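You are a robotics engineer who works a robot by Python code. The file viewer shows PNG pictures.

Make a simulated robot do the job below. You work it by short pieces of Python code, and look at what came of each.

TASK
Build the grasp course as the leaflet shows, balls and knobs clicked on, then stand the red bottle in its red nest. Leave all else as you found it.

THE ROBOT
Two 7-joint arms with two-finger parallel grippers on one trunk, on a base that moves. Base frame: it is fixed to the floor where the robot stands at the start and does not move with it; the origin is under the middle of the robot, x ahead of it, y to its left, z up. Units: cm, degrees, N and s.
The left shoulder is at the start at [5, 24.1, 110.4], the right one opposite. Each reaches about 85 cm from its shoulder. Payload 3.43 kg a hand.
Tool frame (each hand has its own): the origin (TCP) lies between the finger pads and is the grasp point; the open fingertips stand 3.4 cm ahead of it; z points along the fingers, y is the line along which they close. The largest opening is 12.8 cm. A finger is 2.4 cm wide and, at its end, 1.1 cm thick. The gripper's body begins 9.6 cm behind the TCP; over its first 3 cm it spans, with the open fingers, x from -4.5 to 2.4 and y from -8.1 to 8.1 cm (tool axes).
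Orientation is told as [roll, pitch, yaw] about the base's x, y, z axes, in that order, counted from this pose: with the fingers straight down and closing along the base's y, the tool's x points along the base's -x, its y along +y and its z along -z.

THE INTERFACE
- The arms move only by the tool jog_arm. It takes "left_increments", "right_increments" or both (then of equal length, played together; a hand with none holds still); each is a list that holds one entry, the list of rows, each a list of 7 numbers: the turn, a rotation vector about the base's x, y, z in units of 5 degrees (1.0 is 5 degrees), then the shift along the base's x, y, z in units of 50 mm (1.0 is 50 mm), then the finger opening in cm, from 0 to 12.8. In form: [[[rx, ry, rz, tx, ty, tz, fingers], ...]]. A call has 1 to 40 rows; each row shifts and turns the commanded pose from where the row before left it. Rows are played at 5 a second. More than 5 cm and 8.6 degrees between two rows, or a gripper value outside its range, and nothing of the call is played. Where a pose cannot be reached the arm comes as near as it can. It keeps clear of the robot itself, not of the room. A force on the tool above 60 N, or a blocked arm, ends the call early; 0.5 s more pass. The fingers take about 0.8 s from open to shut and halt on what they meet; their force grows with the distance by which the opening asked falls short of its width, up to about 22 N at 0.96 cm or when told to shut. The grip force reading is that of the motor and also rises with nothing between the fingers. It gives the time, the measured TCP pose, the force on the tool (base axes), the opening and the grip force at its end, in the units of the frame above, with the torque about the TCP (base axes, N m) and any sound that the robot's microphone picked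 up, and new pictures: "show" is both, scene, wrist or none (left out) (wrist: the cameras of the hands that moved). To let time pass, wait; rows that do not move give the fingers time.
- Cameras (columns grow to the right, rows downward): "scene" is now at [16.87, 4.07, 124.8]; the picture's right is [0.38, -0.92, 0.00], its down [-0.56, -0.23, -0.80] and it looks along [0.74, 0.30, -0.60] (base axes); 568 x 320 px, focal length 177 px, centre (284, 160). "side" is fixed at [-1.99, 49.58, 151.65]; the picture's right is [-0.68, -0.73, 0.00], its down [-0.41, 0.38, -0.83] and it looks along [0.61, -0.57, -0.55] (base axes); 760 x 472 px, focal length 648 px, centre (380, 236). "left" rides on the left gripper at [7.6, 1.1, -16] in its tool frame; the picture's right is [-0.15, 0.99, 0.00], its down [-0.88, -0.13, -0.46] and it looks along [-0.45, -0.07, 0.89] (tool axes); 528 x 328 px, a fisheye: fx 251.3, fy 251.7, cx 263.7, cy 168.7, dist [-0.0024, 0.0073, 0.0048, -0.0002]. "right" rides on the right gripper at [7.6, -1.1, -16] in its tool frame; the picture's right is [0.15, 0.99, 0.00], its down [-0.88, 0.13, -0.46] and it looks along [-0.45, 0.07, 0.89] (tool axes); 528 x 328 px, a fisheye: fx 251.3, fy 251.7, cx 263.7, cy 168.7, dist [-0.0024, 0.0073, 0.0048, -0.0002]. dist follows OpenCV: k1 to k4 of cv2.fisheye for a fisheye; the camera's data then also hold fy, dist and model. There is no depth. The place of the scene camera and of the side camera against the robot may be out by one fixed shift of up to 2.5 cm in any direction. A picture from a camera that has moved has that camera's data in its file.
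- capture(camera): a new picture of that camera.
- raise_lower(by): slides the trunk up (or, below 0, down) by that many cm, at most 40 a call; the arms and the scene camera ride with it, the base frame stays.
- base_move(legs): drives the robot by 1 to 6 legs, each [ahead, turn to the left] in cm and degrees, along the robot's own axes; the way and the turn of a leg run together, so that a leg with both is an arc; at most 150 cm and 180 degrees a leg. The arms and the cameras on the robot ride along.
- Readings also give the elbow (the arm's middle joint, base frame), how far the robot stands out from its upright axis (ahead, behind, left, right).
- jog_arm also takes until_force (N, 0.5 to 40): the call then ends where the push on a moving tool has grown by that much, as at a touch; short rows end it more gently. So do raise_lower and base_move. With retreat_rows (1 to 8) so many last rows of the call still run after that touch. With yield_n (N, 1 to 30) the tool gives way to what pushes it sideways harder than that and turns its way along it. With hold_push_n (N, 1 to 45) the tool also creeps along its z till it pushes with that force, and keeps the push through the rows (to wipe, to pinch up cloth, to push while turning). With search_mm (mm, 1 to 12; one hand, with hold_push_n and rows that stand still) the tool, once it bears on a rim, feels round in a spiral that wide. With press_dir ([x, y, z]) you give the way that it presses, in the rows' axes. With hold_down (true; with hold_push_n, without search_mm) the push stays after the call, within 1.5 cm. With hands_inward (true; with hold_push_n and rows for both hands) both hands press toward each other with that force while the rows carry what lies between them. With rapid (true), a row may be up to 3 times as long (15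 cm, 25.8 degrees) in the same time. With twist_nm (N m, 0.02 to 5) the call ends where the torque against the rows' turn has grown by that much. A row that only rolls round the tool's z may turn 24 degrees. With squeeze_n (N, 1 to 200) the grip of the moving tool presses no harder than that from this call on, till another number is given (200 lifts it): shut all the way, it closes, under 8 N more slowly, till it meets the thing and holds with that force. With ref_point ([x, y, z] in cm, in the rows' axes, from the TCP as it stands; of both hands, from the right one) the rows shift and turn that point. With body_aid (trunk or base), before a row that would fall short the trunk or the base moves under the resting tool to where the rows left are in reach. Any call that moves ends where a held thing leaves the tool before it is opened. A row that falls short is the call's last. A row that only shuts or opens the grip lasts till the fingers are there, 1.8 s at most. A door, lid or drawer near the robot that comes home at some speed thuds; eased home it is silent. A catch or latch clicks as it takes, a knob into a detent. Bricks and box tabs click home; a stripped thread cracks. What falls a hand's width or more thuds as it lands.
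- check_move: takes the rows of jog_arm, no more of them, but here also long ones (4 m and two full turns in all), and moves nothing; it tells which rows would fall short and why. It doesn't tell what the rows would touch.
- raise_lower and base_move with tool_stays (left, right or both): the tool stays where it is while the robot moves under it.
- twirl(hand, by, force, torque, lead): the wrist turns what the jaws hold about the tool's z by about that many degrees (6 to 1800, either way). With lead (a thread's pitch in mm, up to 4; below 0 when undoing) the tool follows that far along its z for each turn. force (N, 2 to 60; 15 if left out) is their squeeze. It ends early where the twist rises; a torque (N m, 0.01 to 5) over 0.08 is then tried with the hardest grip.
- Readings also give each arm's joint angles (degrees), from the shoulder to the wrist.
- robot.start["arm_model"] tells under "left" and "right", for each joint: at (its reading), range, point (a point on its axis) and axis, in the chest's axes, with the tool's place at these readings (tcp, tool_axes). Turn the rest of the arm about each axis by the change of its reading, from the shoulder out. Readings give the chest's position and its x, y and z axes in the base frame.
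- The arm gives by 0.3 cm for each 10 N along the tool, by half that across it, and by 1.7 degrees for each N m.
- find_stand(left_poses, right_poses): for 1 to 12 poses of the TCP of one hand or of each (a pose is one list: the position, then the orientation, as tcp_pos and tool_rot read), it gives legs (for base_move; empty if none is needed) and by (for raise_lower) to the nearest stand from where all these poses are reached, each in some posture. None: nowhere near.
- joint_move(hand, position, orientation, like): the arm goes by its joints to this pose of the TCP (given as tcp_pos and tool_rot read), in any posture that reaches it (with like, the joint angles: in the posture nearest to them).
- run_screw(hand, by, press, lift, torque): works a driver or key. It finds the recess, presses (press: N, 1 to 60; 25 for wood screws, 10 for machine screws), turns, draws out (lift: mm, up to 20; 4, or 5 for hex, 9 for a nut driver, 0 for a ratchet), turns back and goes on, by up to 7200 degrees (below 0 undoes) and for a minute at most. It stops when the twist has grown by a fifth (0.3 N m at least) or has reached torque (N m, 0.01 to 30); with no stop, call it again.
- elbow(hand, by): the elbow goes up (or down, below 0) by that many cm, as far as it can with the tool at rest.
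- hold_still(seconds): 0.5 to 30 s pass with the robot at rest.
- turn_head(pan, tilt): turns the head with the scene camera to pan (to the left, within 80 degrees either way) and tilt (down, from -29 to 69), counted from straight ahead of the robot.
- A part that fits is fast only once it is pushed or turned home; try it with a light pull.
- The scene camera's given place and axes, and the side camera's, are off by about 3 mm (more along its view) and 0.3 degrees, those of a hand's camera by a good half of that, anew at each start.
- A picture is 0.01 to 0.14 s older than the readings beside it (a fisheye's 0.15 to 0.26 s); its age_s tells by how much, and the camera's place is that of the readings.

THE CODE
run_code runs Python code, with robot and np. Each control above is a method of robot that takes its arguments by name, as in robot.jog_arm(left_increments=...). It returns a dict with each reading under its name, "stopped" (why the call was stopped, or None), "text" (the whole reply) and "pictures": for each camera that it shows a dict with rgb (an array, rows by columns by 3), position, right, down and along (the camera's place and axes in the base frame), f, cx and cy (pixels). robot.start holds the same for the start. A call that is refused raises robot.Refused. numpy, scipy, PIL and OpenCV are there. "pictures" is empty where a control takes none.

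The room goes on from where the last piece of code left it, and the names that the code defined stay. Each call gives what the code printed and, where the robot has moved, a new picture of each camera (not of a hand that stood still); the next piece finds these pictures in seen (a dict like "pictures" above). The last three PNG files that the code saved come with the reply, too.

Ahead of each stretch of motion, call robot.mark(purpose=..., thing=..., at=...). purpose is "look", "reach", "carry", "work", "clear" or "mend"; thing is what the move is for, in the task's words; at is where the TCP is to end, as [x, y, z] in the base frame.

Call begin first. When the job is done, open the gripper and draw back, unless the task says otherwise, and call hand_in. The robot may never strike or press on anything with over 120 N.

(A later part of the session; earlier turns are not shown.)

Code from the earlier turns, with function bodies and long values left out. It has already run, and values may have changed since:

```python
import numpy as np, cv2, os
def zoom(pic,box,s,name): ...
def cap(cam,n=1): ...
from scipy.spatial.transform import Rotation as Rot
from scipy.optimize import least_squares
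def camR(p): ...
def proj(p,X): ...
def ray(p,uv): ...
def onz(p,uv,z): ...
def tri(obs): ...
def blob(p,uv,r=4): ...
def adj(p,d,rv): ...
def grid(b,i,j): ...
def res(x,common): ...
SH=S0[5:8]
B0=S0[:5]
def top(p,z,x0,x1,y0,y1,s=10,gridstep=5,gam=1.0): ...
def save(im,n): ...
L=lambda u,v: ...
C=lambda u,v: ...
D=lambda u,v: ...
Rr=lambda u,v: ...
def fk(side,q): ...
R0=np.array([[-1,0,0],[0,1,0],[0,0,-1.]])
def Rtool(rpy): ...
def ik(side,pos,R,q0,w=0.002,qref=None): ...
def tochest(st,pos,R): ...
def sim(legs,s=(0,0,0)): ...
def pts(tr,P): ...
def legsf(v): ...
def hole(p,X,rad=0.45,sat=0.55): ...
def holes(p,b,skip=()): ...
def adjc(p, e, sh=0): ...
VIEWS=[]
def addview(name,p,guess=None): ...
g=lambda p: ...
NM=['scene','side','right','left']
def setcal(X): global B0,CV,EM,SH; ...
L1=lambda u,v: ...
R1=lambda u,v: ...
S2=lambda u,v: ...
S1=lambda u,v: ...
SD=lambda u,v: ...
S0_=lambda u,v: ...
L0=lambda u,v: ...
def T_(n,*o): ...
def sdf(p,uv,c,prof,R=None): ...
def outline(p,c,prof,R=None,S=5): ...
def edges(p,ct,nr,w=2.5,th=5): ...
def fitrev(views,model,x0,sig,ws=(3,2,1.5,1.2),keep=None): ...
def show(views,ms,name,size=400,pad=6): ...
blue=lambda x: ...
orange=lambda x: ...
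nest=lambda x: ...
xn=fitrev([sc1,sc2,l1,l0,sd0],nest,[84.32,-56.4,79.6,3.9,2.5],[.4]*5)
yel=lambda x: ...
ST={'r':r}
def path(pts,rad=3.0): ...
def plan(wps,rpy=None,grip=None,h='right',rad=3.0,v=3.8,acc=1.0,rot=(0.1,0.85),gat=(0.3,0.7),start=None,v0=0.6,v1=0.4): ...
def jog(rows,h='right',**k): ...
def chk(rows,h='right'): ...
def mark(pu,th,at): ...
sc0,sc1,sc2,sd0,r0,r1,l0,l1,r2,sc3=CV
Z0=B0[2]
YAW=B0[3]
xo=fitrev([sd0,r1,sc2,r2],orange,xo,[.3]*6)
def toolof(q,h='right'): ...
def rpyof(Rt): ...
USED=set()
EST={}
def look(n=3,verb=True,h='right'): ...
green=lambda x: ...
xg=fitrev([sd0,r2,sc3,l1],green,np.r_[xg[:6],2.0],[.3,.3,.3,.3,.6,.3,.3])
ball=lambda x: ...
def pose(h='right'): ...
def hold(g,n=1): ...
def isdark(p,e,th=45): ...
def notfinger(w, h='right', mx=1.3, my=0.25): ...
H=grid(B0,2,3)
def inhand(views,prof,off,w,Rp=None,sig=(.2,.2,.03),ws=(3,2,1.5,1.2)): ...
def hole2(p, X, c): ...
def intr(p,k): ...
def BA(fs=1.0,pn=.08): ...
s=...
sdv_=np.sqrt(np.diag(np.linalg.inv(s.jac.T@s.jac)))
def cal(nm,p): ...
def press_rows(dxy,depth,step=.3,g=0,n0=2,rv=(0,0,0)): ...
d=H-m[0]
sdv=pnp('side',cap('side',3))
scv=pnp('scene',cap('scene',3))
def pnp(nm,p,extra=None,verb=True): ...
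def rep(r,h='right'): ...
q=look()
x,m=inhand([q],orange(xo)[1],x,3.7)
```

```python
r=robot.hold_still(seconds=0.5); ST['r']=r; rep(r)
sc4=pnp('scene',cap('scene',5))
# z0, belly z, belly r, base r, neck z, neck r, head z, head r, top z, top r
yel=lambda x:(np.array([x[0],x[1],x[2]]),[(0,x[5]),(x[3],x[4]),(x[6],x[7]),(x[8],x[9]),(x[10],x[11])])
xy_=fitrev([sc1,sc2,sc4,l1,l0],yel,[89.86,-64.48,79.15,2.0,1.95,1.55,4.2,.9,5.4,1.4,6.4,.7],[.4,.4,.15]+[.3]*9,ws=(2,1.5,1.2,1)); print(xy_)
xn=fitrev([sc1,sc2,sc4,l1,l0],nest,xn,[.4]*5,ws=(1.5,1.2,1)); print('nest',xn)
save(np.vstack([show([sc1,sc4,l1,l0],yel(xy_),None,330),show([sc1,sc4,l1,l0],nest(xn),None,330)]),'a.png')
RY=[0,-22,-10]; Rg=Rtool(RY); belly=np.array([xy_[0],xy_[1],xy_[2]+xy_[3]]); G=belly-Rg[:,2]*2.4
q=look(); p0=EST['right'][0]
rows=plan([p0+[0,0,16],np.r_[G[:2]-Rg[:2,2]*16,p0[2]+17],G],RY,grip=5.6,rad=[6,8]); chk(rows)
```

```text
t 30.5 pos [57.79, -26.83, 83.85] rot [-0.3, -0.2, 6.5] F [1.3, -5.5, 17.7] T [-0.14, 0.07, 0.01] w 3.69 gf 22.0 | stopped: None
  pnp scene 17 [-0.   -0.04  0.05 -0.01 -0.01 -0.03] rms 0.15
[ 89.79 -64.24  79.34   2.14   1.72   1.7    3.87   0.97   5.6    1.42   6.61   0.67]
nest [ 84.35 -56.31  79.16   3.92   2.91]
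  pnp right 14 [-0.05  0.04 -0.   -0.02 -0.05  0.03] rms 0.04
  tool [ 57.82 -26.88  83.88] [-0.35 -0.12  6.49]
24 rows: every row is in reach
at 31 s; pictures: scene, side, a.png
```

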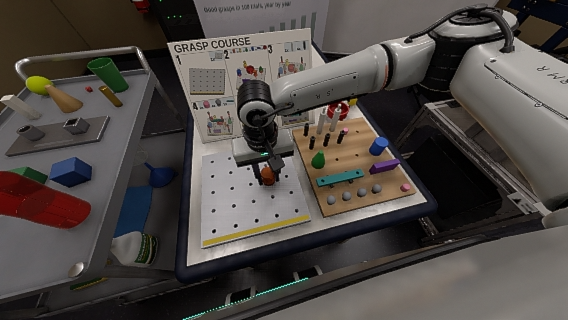

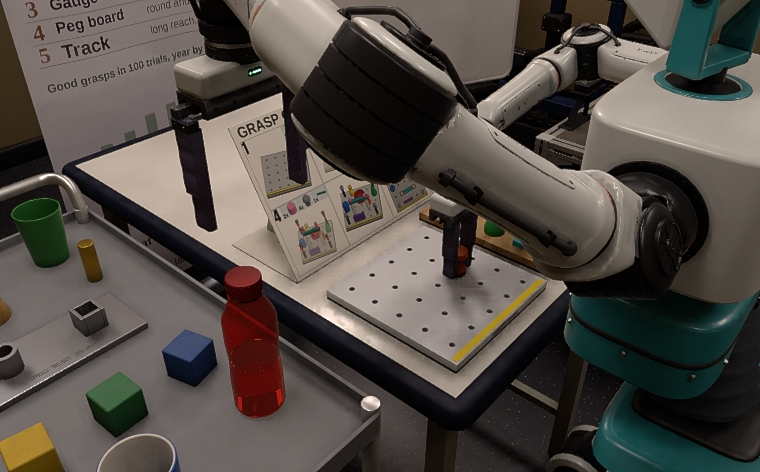

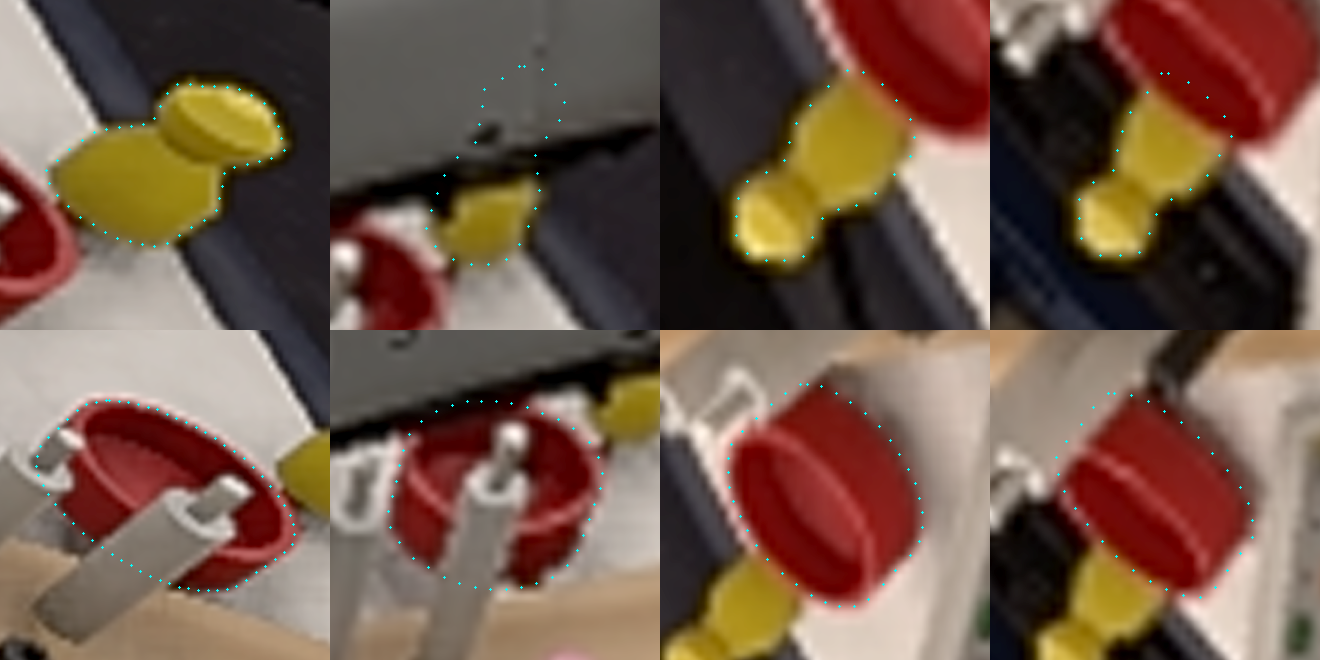

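```python
Hv=G-Rg[:,2]*6
mark('clear','orange spool',p0+[0,0,6])
jog([[0,0,0,0,0,.5/5,0]]+hold(5.4))
mark('reach','yellow figure',Hv)
rows=plan([p0+[0,0,12],[78,-57,p0[2]+16],Hv-Rg[:,2]*7,Hv],RY,grip=5.6,rad=[6,8,5],rot=(.15,.8))
jog(rows); print(ST['r']['right_joint angles'],ST['r']['chest position'])
q=look(4); ry1=q
zoom(q,(164,60,364,260),5,'a.png')
sdv=pnp('side',cap('side',3)); scv=pnp('scene',cap('scene',3)); show([sdv,scv],(grid(B0,2,3),orange(xo)[1]),'b.png',450,12)
```

```text
t 31.3 pos [57.65, -26.65, 83.66] rot [-0.2, 0.2, 6.5] F [0.2, -0.2, 0.2] T [0.0, 0.02, -0.03] w 5.4 gf 0.1 | stopped: None
t 35.9 pos [86.7, -63.62, 88.92] rot [0.6, -21.5, -10.0] F [0.4, -0.2, -0.1] T [-0.02, -0.01, 0.0] w 5.61 gf 0.0 | stopped: None
[87.3, 51.6, -96.9, 62.6, -98.1, 62.3, -148.2] [17.54, -26.46, 116.73]
  pnp right 0 [0. 0. 0. 0. 0. 0.] rms None
  tool [ 86.66 -63.55  89.02] [  0.68 -21.59 -10.09]
  pnp side 22 [-0.  0.  0.  0. -0. -0.] rms 0.12
  pnp scene 23 [-0.01 -0.04  0.05 -0.01 -0.   -0.03] rms 0.07
at 36 s; pictures: scene, right, side, a.png, b.png
```

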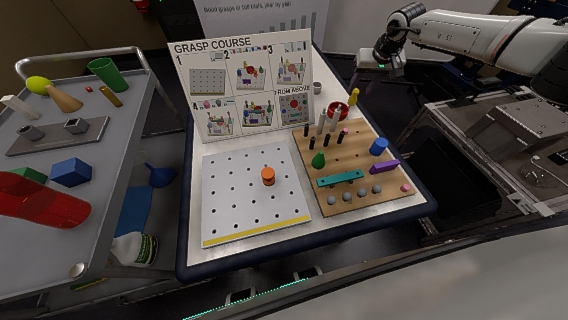

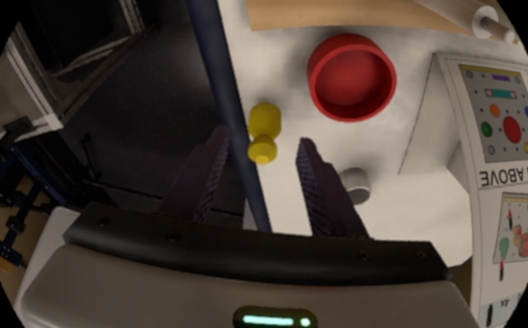

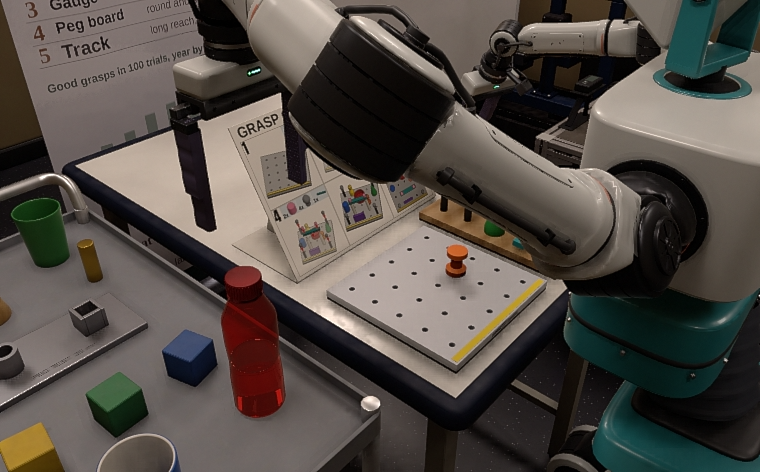

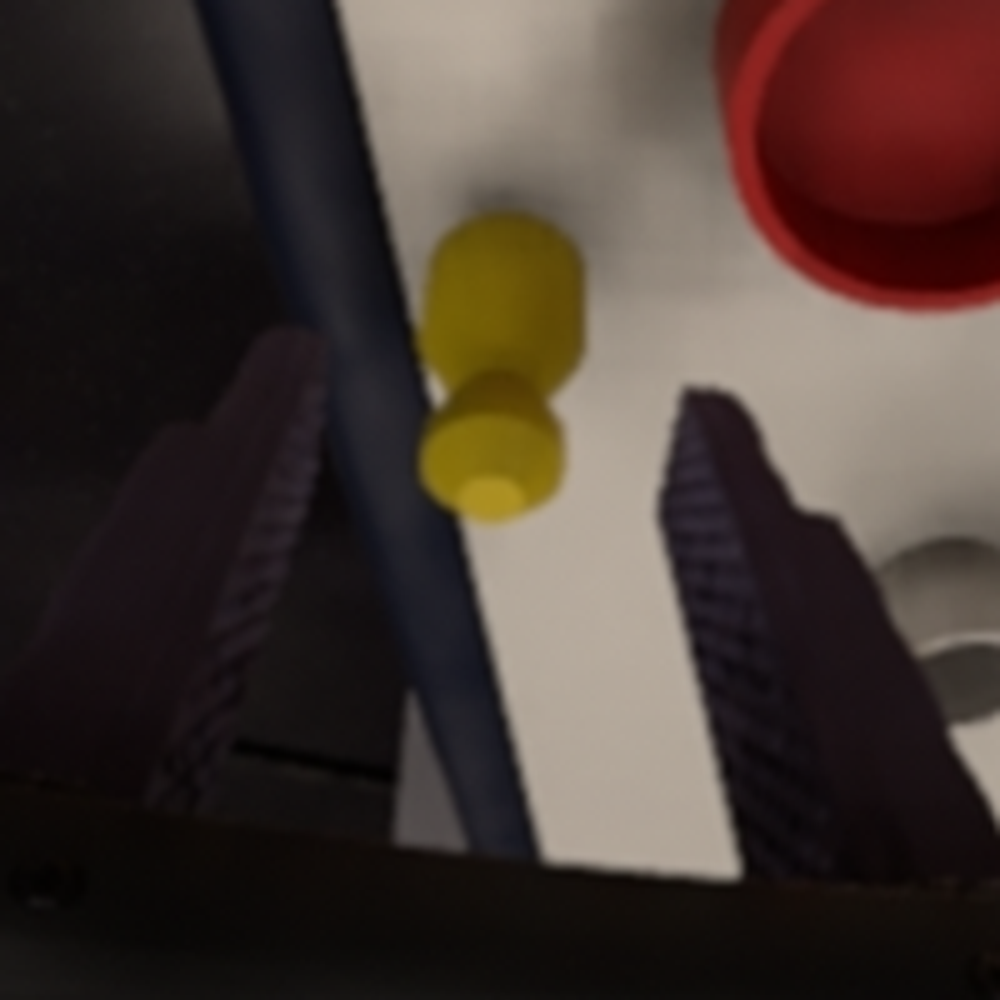

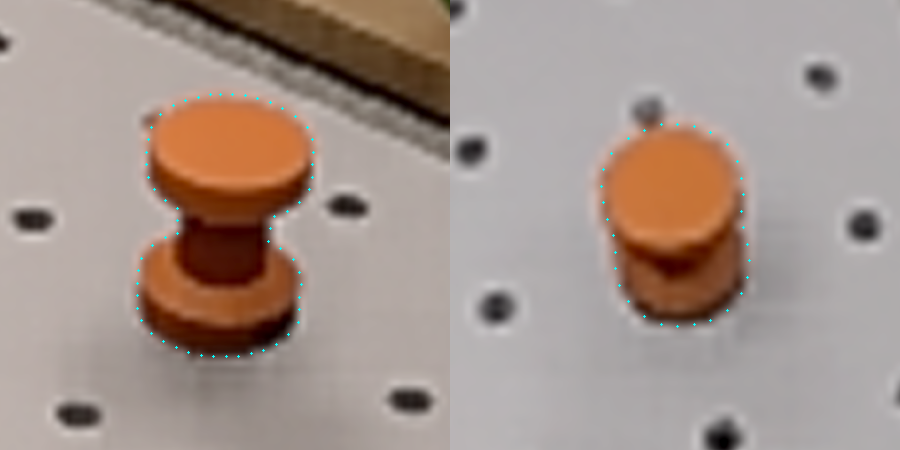

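```python
sc5=scv
xy_=fitrev([ry1,sc1,sc5,l1,l0],yel,xy_,[.4,.4,.25]+[.3]*9,ws=(3,2,1.5,1.2,1)); print(xy_)
xy1=fitrev([ry1],yel,xy_,[.4,.4]+[.001]*10,ws=(2,1.5,1.2)); print(xy1[:3])
xn=fitrev([ry1,sc1,sc2,sc5,l1,l0],nest,xn,[.4]*5,ws=(3,1.5,1.2,1)); print('nest',xn)
save(np.vstack([show([ry1,sc1,sc5,l1],yel(xy_),None,330),show([ry1,sc1,sc5,l1],nest(xn),None,330)]),'a.png')
zoom(ry1,(425,50,528,200),7,'b.png')
print('table z at leaflet',tri([(sd0,(297.1,282.5)),(sc0,(340+103/5-.5,80+465/5-.5))]))
```

```text
[ 89.46 -63.95  79.48   2.21   1.68   1.66   4.08   1.19   5.72   1.3    6.73   0.36]
[ 89.45 -63.95  79.48]
nest [ 84.3  -56.11  78.59   3.71   3.66]
table z at leaflet (array([76.77, -4.95, 78.41]), [0.41734239291753134, 0.19676488840680878])
at 36 s; pictures: a.png, b.png
```

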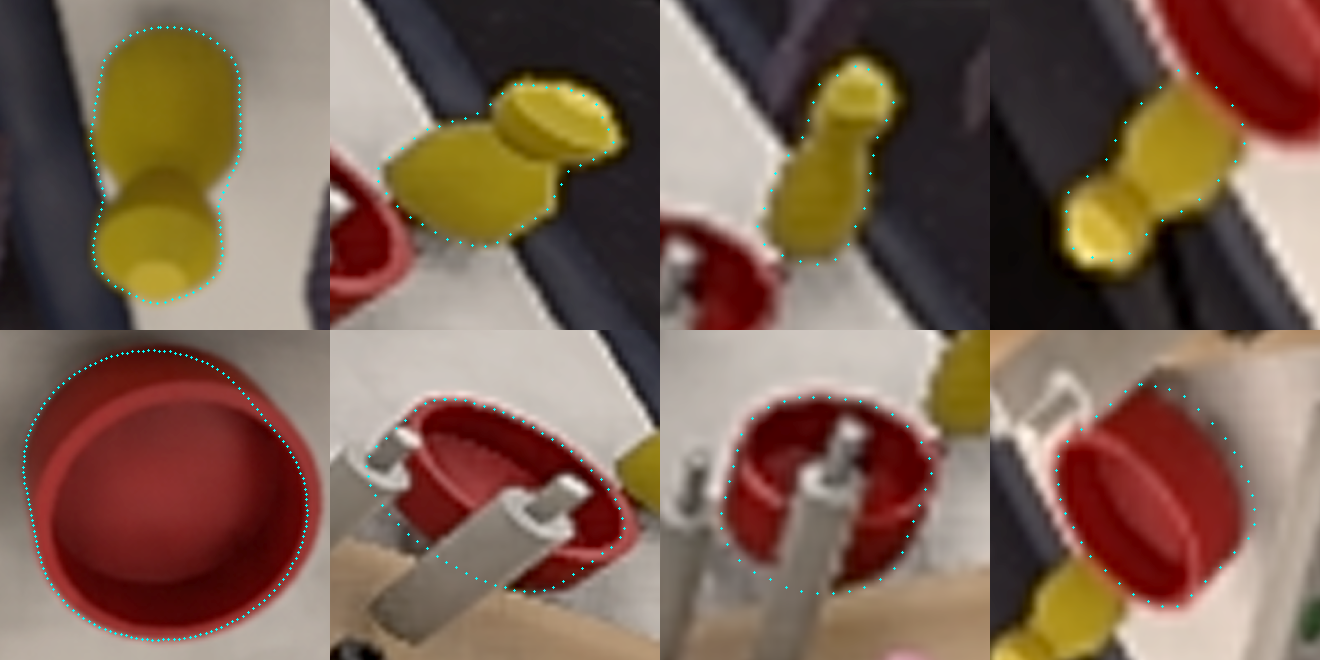

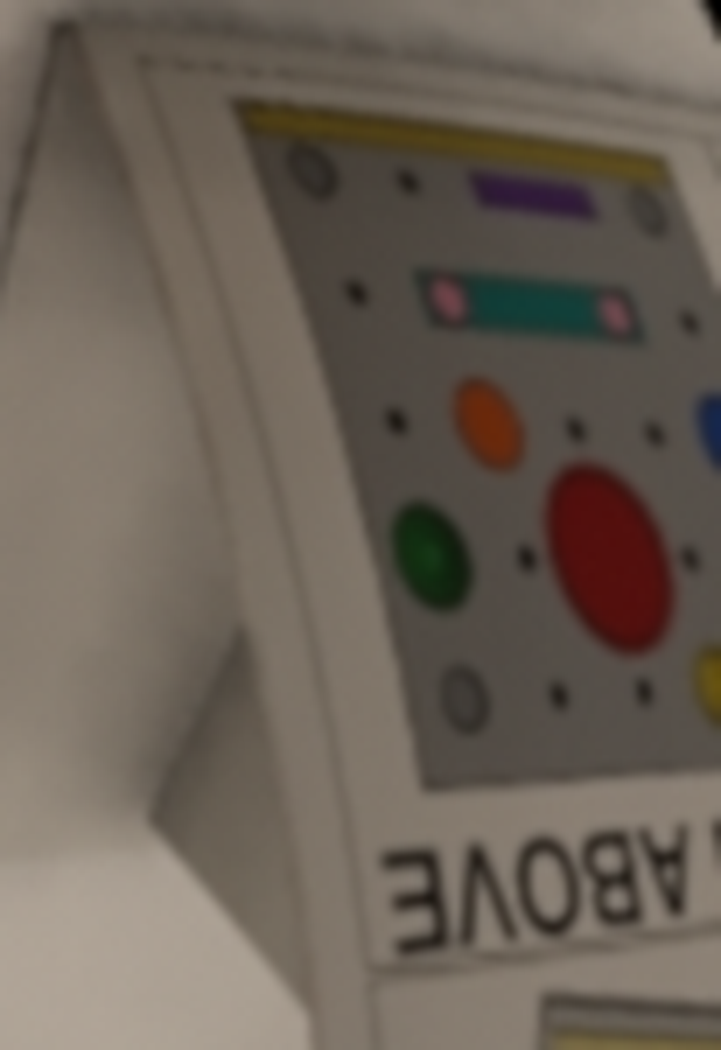

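```python
def fitmulti(views,free,models,x0,sig,ws=(3,2,1.5,1.2),fs=.2,keep=None):
    # models(x) -> list of (c,prof,R); views in 'free' get a free shift
    n0=len(x0); x0=np.r_[x0,np.zeros(3*len(free))]; sig=np.r_[sig,np.full(3*len(free),fs)]; x=x0.copy()
    def V(x):
        v=list(views)
        for k,i in enumerate(free): v[i]=dict(v[i]); v[i]['position']=v[i]['position']+x[n0+3*k:n0+3*k+3]
        return v
    for w in ws:
        E=[[edges(p,*outline(p,*m),w) for m in models(x)] for p in V(x)]
        if keep: E=[[e[keep(n,p,e)] for e in Ee] for n,(p,Ee) in enumerate(zip(V(x),E))]
        def res(x):
            ms=models(x); return np.concatenate([sdf(p,e,*m)*p['f']/np.linalg.norm(p['position']-m[0])/0.3 for p,Ee in zip(V(x),E) for e,m in zip(Ee,ms) if len(e)]+[(x-x0)/sig])
        x=least_squares(res,x,loss='cauchy',f_scale=1.5).x
    return x[:n0],x[n0:],V(x)
tilt=lambda a,b:Rot.from_rotvec([a,b,0],degrees=True).as_matrix()
yel=lambda x:(np.array([x[0],x[1],x[2]]),[(0,x[5]),(x[3],x[4]),(x[6],x[7]),(x[8],x[9]),(x[10],x[11])])
mods=lambda x:[yel(x[:12])+(tilt(x[17],x[18]),),nest(x[12:17])+(tilt(x[19],x[20]),)]
x0=np.r_[89.7,-64.15,79.3,2.4,1.68,1.68,4.3,.75,5.6,1.35,6.7,.55,84.35,-56.2,79.2,3.92,2.9,0,0,0,0]
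xx,o_,V_=fitmulti([ry1,sc1,sc2,sc5,l1],[0],mods,x0,[.4,.4,.3]+[.2]*9+[.4,.4,.3,.1,.3,2,2,2,2],ws=(4,3,2,1.5,1.2)); print(xx,o_)
save(np.vstack([show([V_[i] for i in (0,1,3,4)],m_,None,330) for m_ in mods(xx)]),'a.png')
```

```text
[ 89.78 -64.25  79.26   2.23   1.69   1.66   3.41   1.09   5.77   1.32   6.69   0.48  84.34 -56.24  79.21   3.94   2.92   0.34   0.25   0.34  -0.15] [ 0.21 -0.31 -0.03]
at 36 s; pictures: a.png
```

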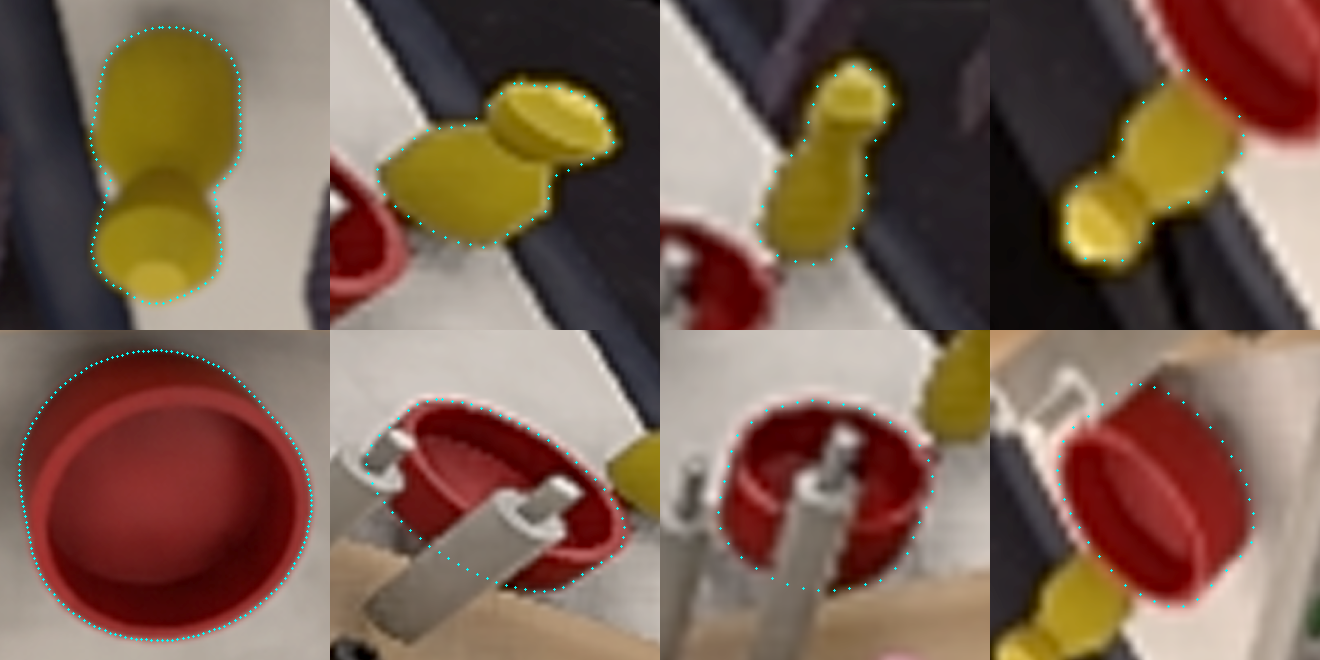

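```python
xy_=xx[:12].copy(); xn=xx[12:17].copy(); ry1c=V_[0]; EST['right']=toolof(ry1c)
cy_=xy_[:3]; G=cy_+[0,0,1.5]-Rg@[0,-.04,2.65]
mark('reach','yellow figure',G)
jog(plan([G-Rg[:,2]*3.5,G],RY,rad=1.5,v=1.8,rot=(0,.5))+hold(0))
q=look(4)
# locate the camera by the nest, which has not moved
xx2,o_,V_=fitmulti([q],[0],lambda x:[nest(xn)],[0.],[1.],ws=(4,3,2,1.5),fs=.25,keep=notfinger(3.3)); q=V_[0]; EST['right']=toolof(q); print(o_,EST['right'][0],G)
tcp,Rt=EST['right']; RP=Rt.T; OFF=Rt.T@(cy_-tcp); print('expected in tool',OFF)
PY=yel(xy_)[1]
x,m=inhand([q],PY,OFF,3.3,Rp=RP,sig=(.2,.2,.05)); print(x,m[0],cy_)
save(np.hstack([show([q],m,None,600,12),show([q],nest(xn),None,600,12)]),'a.png')
```

```text
t 38.3 pos [88.65, -63.87, 83.33] rot [-0.4, -22.0, -10.0] F [-1.0, 0.9, -0.3] T [0.05, 0.02, 0.0] w 3.26 gf 22.6 | stopped: None
  pnp right 0 [0. 0. 0. 0. 0. 0.] rms None
  tool [ 88.8  -63.84  83.26] [ -0.39 -22.2  -10.03]
[ 0.04 -0.17 -0.08] [ 88.84 -64.02  83.18] [ 88.81 -64.04  83.22]
expected in tool [ 0.59 -0.04  4.  ]
[ 0.58 -0.07  4.01] [ 89.79 -64.29  79.25] [ 89.78 -64.25  79.26]
at 38 s; pictures: scene, right, side, a.png
```

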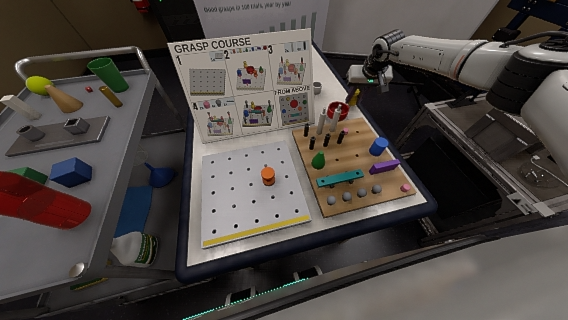

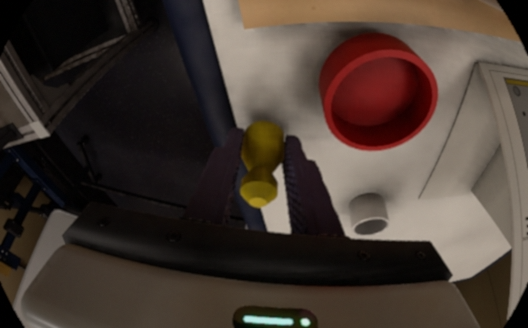

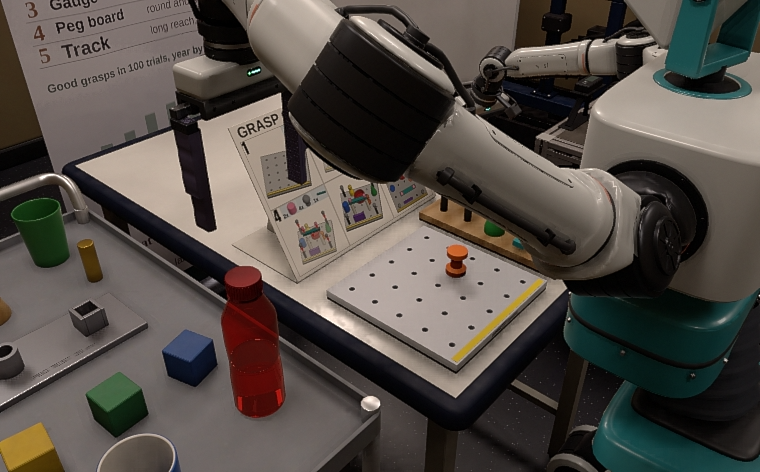

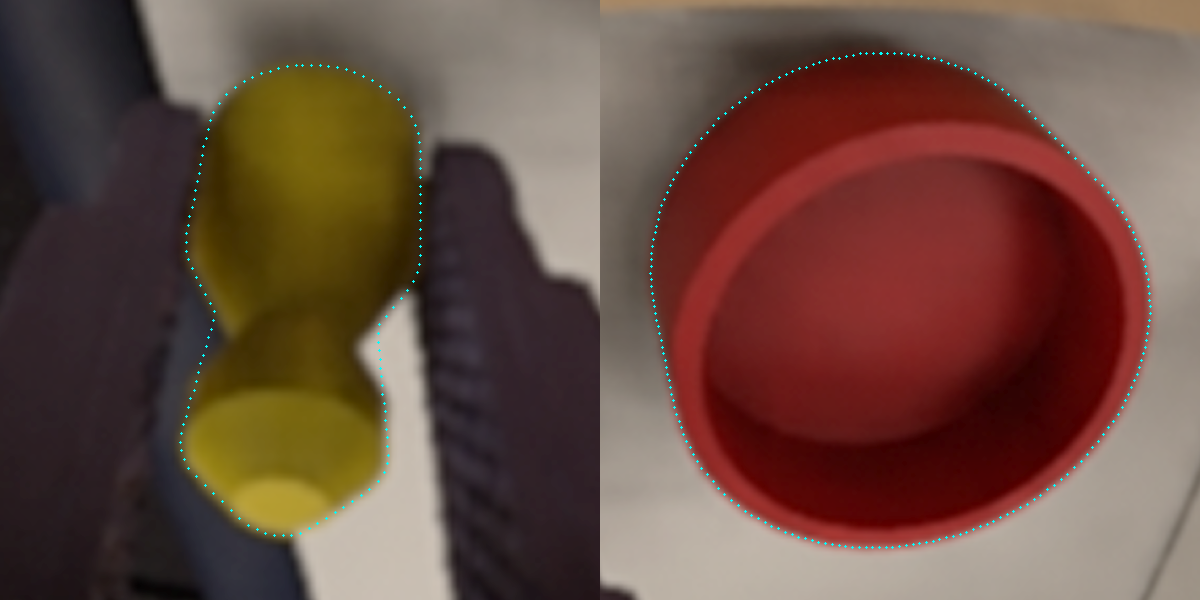

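```python
OFF=x; H=grid(B0,0,1); p0,Ra=pose(); tgt=H+[0,0,1.7]-Ra@OFF
mark('carry','yellow figure',tgt)
rows=plan([p0+[-1,0,15.5],[72,-45,p0[2]+16],tgt+[0,-1,10],tgt],None,rad=[7,10,6]); chk(rows); jog(rows)
q=look(4); sdv=pnp('side',cap('side',3)); scv=pnp('scene',cap('scene',3))
def inhand2(views,prof,off,w,Rp,sig=(.2,.2,.1,2,2),ws=(3,2,1.5,1.2)):
    tcp,Rt=EST['right']
    m=lambda x:(tcp+Rt@x[:3],prof,tilt(x[3],x[4])@Rt@Rp)
    x=fitrev(views,m,np.r_[off,0,0],sig,keep=notfinger(w),ws=ws); mm=m(x); print('in tool',x,'base',mm[0],'axis',np.degrees(mm[2][:2,2])); return x,mm
x,m=inhand([q],PY,OFF,3.3,Rp=RP,sig=(.2,.2,.03)); print(x,m[0],H)
x2,m2=inhand2([q,sdv,scv],PY,OFF,3.3,RP)
show([q,sdv,scv],m2,'a.png',450,16)
```

```text
24 rows: every row is in reach
t 43.5 pos [66.31, -14.57, 85.84] rot [-0.2, -22.0, -9.8] F [0.3, 0.3, 0.3] T [0.02, 0.04, 0.01] w 3.26 gf 22.2 | stopped: None
  pnp right 10 [ 0.02 -0.01  0.06  0.03 -0.01 -0.12] rms 0.4
  tool [ 66.37 -14.63  85.86] [ -0.06 -22.07  -9.89]
  pnp side 19 [ 0.   -0.01 -0.    0.   -0.01 -0.01] rms 0.39
  pnp scene 21 [-0.01 -0.04  0.07 -0.02 -0.01 -0.03] rms 0.24
[ 0.56 -0.04  4.12] [ 67.37 -14.85  81.83] [ 67.54 -15.06  80.08]
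in tool [ 0.55 -0.04  4.24 -0.03  1.33] base [ 67.43 -14.86  81.72] axis [ 1.41 -0.3 ]
at 44 s; pictures: scene, right, side, a.png
```

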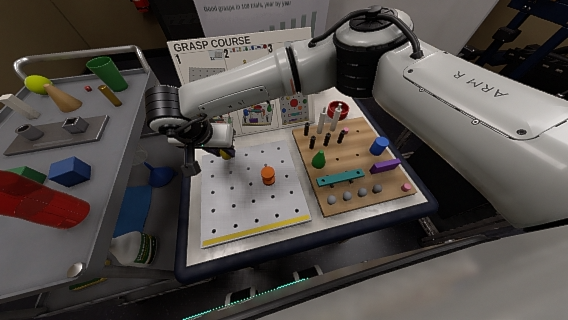

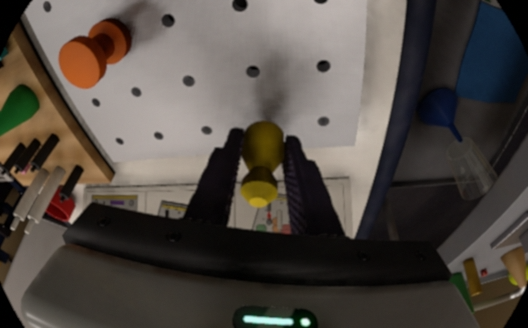

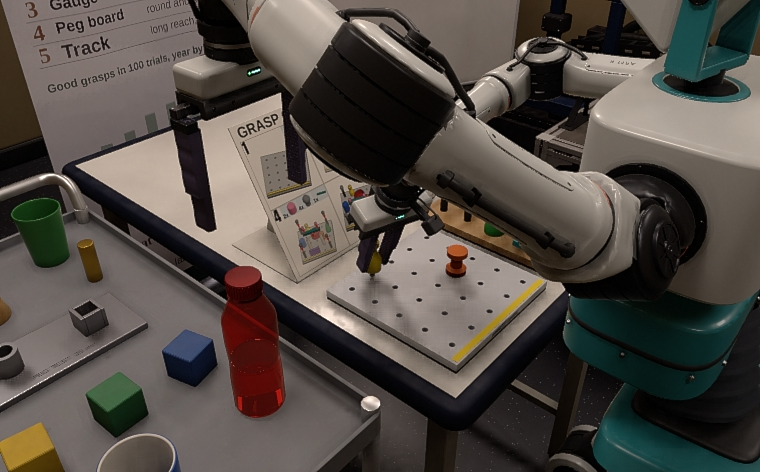

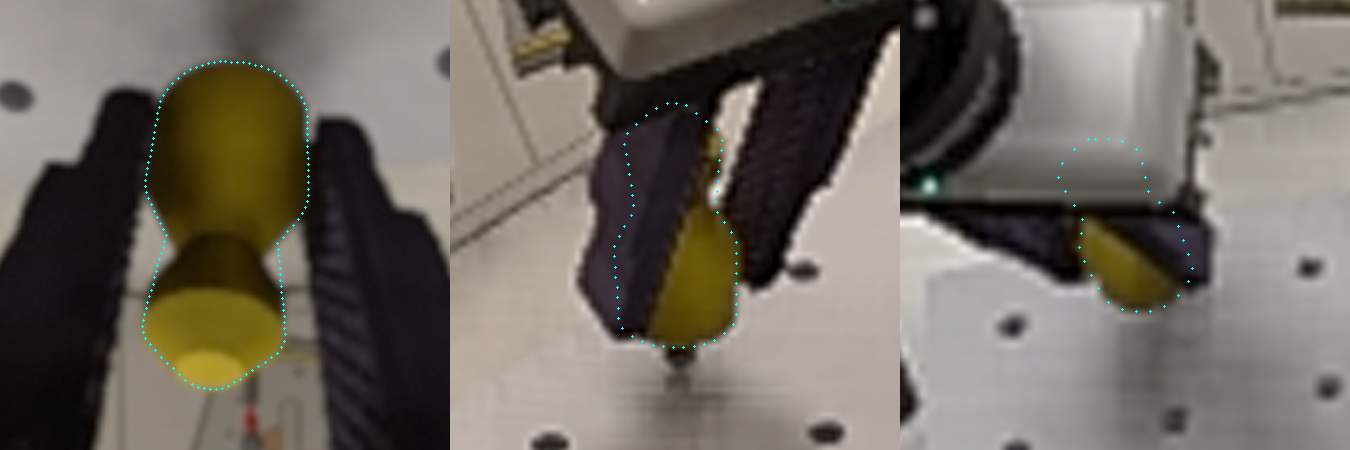

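```python
def pnp(nm,p,extra=None,verb=True):
    q=cal(nm,p); x=np.zeros(6); U=[]
    sg=np.array([.12]*3+[.07]*3) if nm in('left','right') else np.array([.04]*6)
    for it in range(2):
        o=holes(adj(q,x[:3],x[3:]),B0,USED)
        if len(o)<2 and not extra: break
        Xs=[grid(B0,*k) for k in o]; U=list(o.values())
        if extra: Xs+= [a for a,b in extra]; U+=[b for a,b in extra]
        U=np.array(U); Xs=np.array(Xs)
        for k in range(4):
            x=least_squares(lambda x:np.r_[((proj(adj(q,x[:3],x[3:]),Xs)-U)/.1).ravel(),x/sg],x,loss='soft_l1',f_scale=1.5).x
            e=np.linalg.norm(proj(adj(q,x[:3],x[3:]),Xs)-U,axis=1)
            if e.max()<.35 or len(U)<5: break
            ok=e<max(.35,.6*e.max()); U=U[ok]; Xs=Xs[ok]
    q=adj(q,x[:3],x[3:])
    if verb: print('  pnp',nm,len(U),x,'rms',np.sqrt(((proj(q,Xs)-U)**2).mean()).round(2) if len(U)>=2 else None)
    return q
def inhand(views,prof,off,w,Rp=None,sig=(.2,.2,.005),ws=(3,2,1.5,1.2)):
    tcp,Rt=EST['right']; Rr_=Rt@R0.T if Rp is None else Rt@Rp; pr=np.array(prof,float)
    m=lambda x:(tcp+Rt@x[:3],np.c_[pr[:,0]+x[3]*np.linspace(-1,1,len(pr)).round(),pr[:,1]+x[3]],Rr_)
    x=fitrev(views,m,np.r_[off[:3],0],np.r_[sig,.04],keep=notfinger(w),ws=ws); print('  in tool',x,'base',m(x)[0]); return x[:3],m(x)
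USED.add((0,1)); q=look(4); sdv=pnp('side',cap('side',3))
x,m=inhand([q],PY,OFF,3.3,Rp=RP)
xs,ms=inhand([sdv],PY,x,3.3,Rp=RP,ws=(1.5,1.2,1))
d=H-m[0]; print(d)
```

```text
pnp right 8 [ 0.02 -0.02  0.08  0.05  0.03 -0.11] rms 0.03
  tool [ 66.37 -14.63  85.87] [ -0.04 -22.03  -9.89]
  pnp side 15 [-0. -0.  0.  0. -0.  0.] rms 0.06
  in tool [ 0.61 -0.05  4.01 -0.01] base [ 67.28 -14.84  81.92]
  in tool [ 0.7   0.07  4.01 -0.03] base [ 67.23 -14.71  81.88]
[ 0.26 -0.22 -1.84]
at 44 s; pictures: none, as the robot has not moved
```

```python
mark('work','yellow figure',EST['right'][0]+d)
r=jog(press_rows([.25,-.23],2.3),until_force=12)
q=look(); sdv=pnp('side',cap('side',3))
x,m=inhand([q],PY,x,3.3,Rp=RP); print(H)
show([q,sdv],(H,PY),'a.png',550,12)
```

```text
t 46.0 pos [66.56, -14.79, 84.07] rot [-0.1, -21.8, -9.8] F [-2.8, -0.6, 1.4] T [0.0, 0.08, 0.0] w 3.26 gf 21.5 | stopped: stopped in row 8 (right hand): the force on the tool changed by as much as was asked; the commanded pose now lies on the row's line, as far along as the tool got
  pnp right 7 [-0.09 -0.02  0.01  0.04  0.04 -0.02] rms 0.06
  tool [ 66.6  -14.85  84.14] [ -0.12 -21.97  -9.86]
  pnp side 15 [-0.01  0.    0.01 -0.    0.    0.  ] rms 0.06
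  in tool [ 0.63 -0.06  4.01 -0.01] base [ 67.49 -15.07  80.18]
[ 67.54 -15.06  80.08]
at 46 s; pictures: scene, right, side, a.png
```

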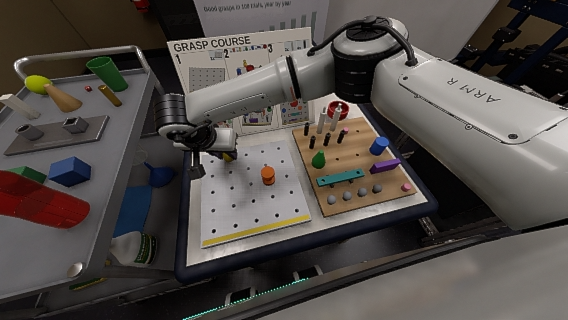

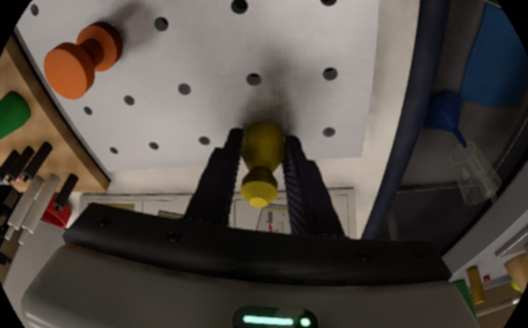

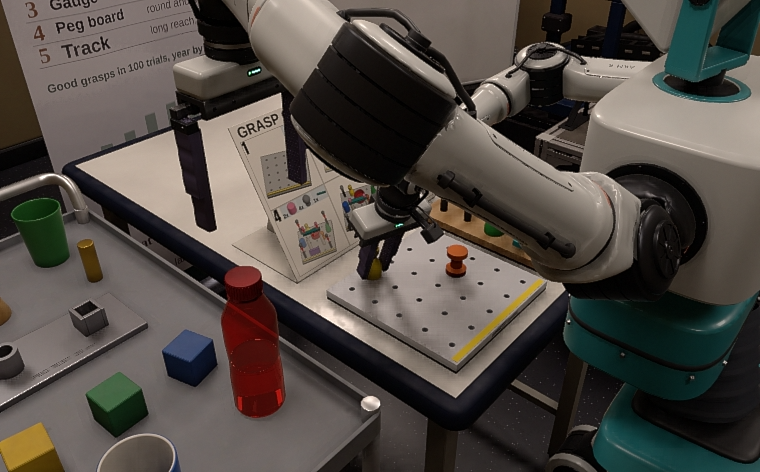

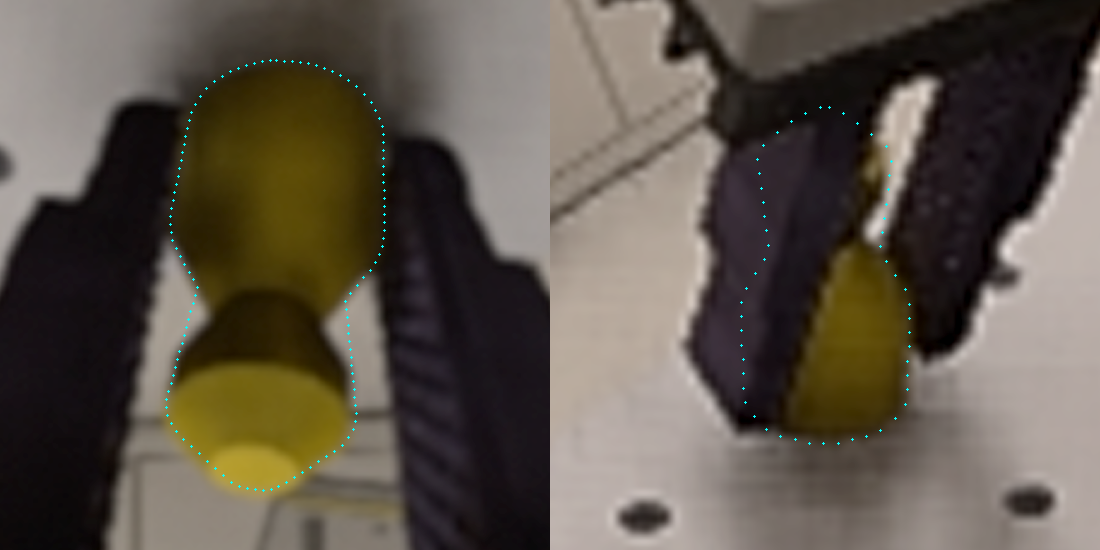

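```python
RV=[0,0,YAW]; RT=Rtool(RV)
def gpose(c,tipz,R=None): return np.array([c[0],c[1],Z0+tipz+3.4])-(RT if R is None else R)@[0,-.04,0]
def release(name,g):
    mark('clear',name,EST['right'][0]+[0,0,6]); return jog(hold(g))
release('yellow figure',5.0)
p0=pose()[0]; G=gpose(xg,.35); Hv=G+[0,0,1.6]
mark('reach','green cone',G)
rows=plan([p0+[-2,0,10],G+[0,1,10.5],Hv],RV,grip=5.6,rad=[5,3.5],rot=(.15,.7)); jog(rows)
q=look(); sdv=pnp('side',cap('side',3)); scv=pnp('scene',cap('scene',3))
x=fitrev([q],green,xg,[.3,.3]+[.001]*5,keep=notfinger(5.6)); print(x[:2],xg[:2])
save(np.hstack([show([q],green(x),None,440,14),show([sdv,scv],(grid(B0,0,1),PY),None,440,10)]),'a.png')
```

```text
t 46.7 pos [66.55, -14.84, 83.96] rot [-0.2, -22.2, -9.7] F [-0.3, -0.1, -0.4] T [-0.01, -0.01, 0.01] w 4.96 gf 0.1 | stopped: None
t 50.3 pos [61.61, -42.72, 85.33] rot [-0.4, -0.5, 6.2] F [0.0, 0.1, -0.6] T [0.05, 0.0, 0.0] w 5.57 gf 0.0 | stopped: None
  pnp right 19 [-0.05  0.06  0.09 -0.12  0.01 -0.05] rms 0.06
  tool [ 61.66 -42.74  85.5 ] [-0.32 -0.45  6.16]
  pnp side 18 [-0.01  0.01  0.01 -0.   -0.   -0.  ] rms 0.06
  pnp scene 22 [-0.   -0.04  0.04 -0.01 -0.01 -0.02] rms 0.07
[ 61.69 -42.83] [ 61.71 -42.82]
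at 50 s; pictures: scene, right, side, a.png
```

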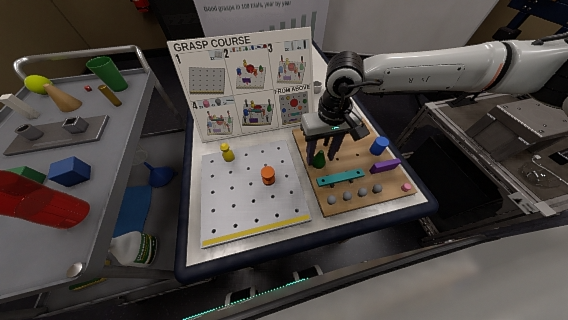

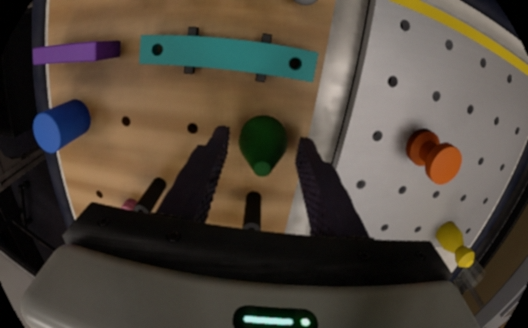

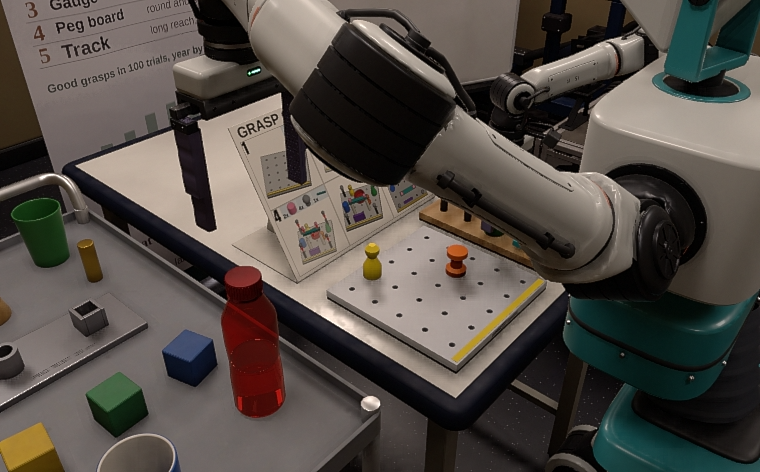

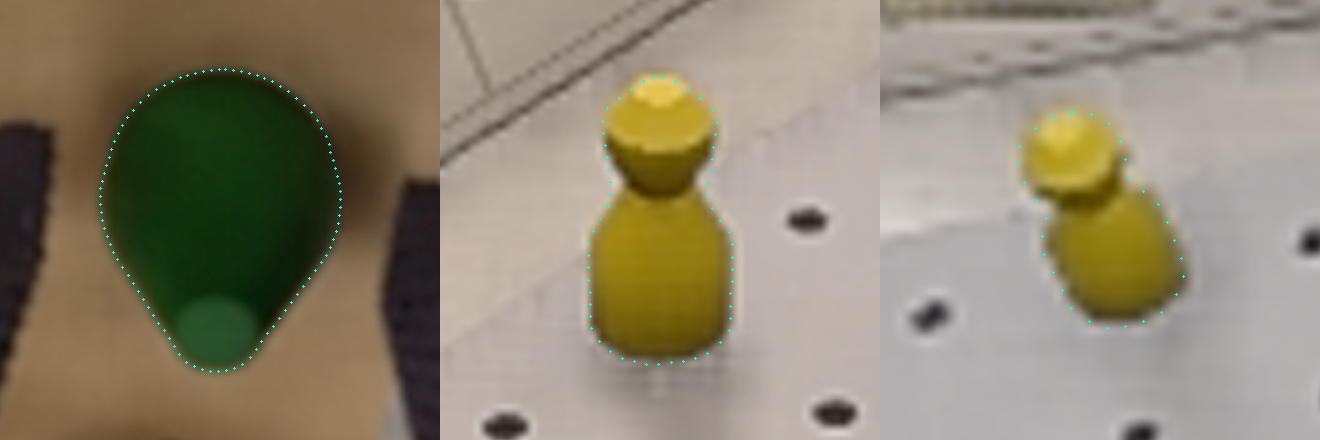

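```python
def grasp(name,c,tipz,rpy=None,R=None):
    G=gpose(c,tipz,R); mark('reach',name,G); p0=pose()[0]
    jog(plan([np.r_[G[:2],G[2]+.5*(p0[2]-G[2])],G],RV if rpy is None else rpy,rad=.5,v=1.2,rot=(0,.6))+hold(0))
def held(prof,c,w=None):
    q=look(); tcp,Rt=EST['right']; RP=Rt.T; off=Rt.T@(np.r_[c[:2],Z0]-tcp)
    x,m=inhand([q],prof,off,ST['r']['right_gripper_width'],Rp=RP,ws=(2,1.5,1.2)); return x,RP,q
def carry(name,H,off,lift,hov=1.6,via=(),rad=None,rpy=None,v=3.8):
    rpy=RV if rpy is None else rpy; p0=pose()[0]; tgt=H+[0,0,hov]-Rtool(rpy)@off; mark('carry',name,tgt); zt=p0[2]+lift
    w=[p0+[0,0,lift]]+[np.array(a,float) for a in via]+[np.r_[tgt[:2],max(zt,tgt[2]+1.5)],tgt]
    rad=[max(.5,lift-2.2)]+[6]*len(via)+[max(.5,min(4,w[-2][2]-tgt[2]-.3))] if rad is None else rad
    jog(plan(w,rpy,rad=rad,rot=(.15,.8),v=v))
def aim(prof,off,RP,H,name='a.png'):
    q=look(); x,m=inhand([q],prof,off,ST['r']['right_gripper_width'],Rp=RP,ws=(2,1.5,1.2)); d=H-m[0]; print('  to go',d,'axis',np.degrees(m[2][:2,2]))
    sdv=pnp('side',cap('side',3),verb=False); scv=pnp('scene',cap('scene',3),verb=False); show([q,sdv,scv],m,name,450,16); return x,m,d
PG=green(xg)[1]
grasp('green cone',x,.3)
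OFF,RP,q=held(PG,x)
if ST['r']['right_gripper_width']>3.8:
    H=grid(B0,1,4); carry('green cone',H,OFF,4.0); USED.add((1,4))
    OFF,m,d=aim(PG,OFF,RP,H)
```

```text
t 52.1 pos [61.6, -42.65, 83.6] rot [0.3, 0.1, 6.2] F [-0.2, 0.5, 0.9] T [0.02, 0.0, 0.01] w 4.08 gf 22.3 | stopped: None
  pnp right 16 [-0.05 -0.02  0.   -0.1   0.   -0.09] rms 0.06
  tool [ 61.68 -42.78  83.61] [ 0.23 -0.02  6.18]
  in tool [-0.02 -0.07  3.53  0.01] base [ 61.71 -42.83  80.08]
t 54.3 pos [63.8, -31.57, 85.16] rot [-0.2, 0.3, 6.3] F [0.1, 0.7, -1.4] T [-0.03, 0.05, 0.02] w 4.08 gf 21.8 | stopped: None
  pnp right 16 [-0.02  0.05  0.07 -0.06  0.05 -0.11] rms 0.05
  tool [ 63.87 -31.66  85.26] [-0.27  0.13  6.1 ]
  in tool [-0.02 -0.07  3.53  0.01] base [ 63.88 -31.74  81.73]
  to go [ 0.04 -0.05 -1.66] axis [0.1  0.52]
at 54 s; pictures: scene, right, side, a.png
```

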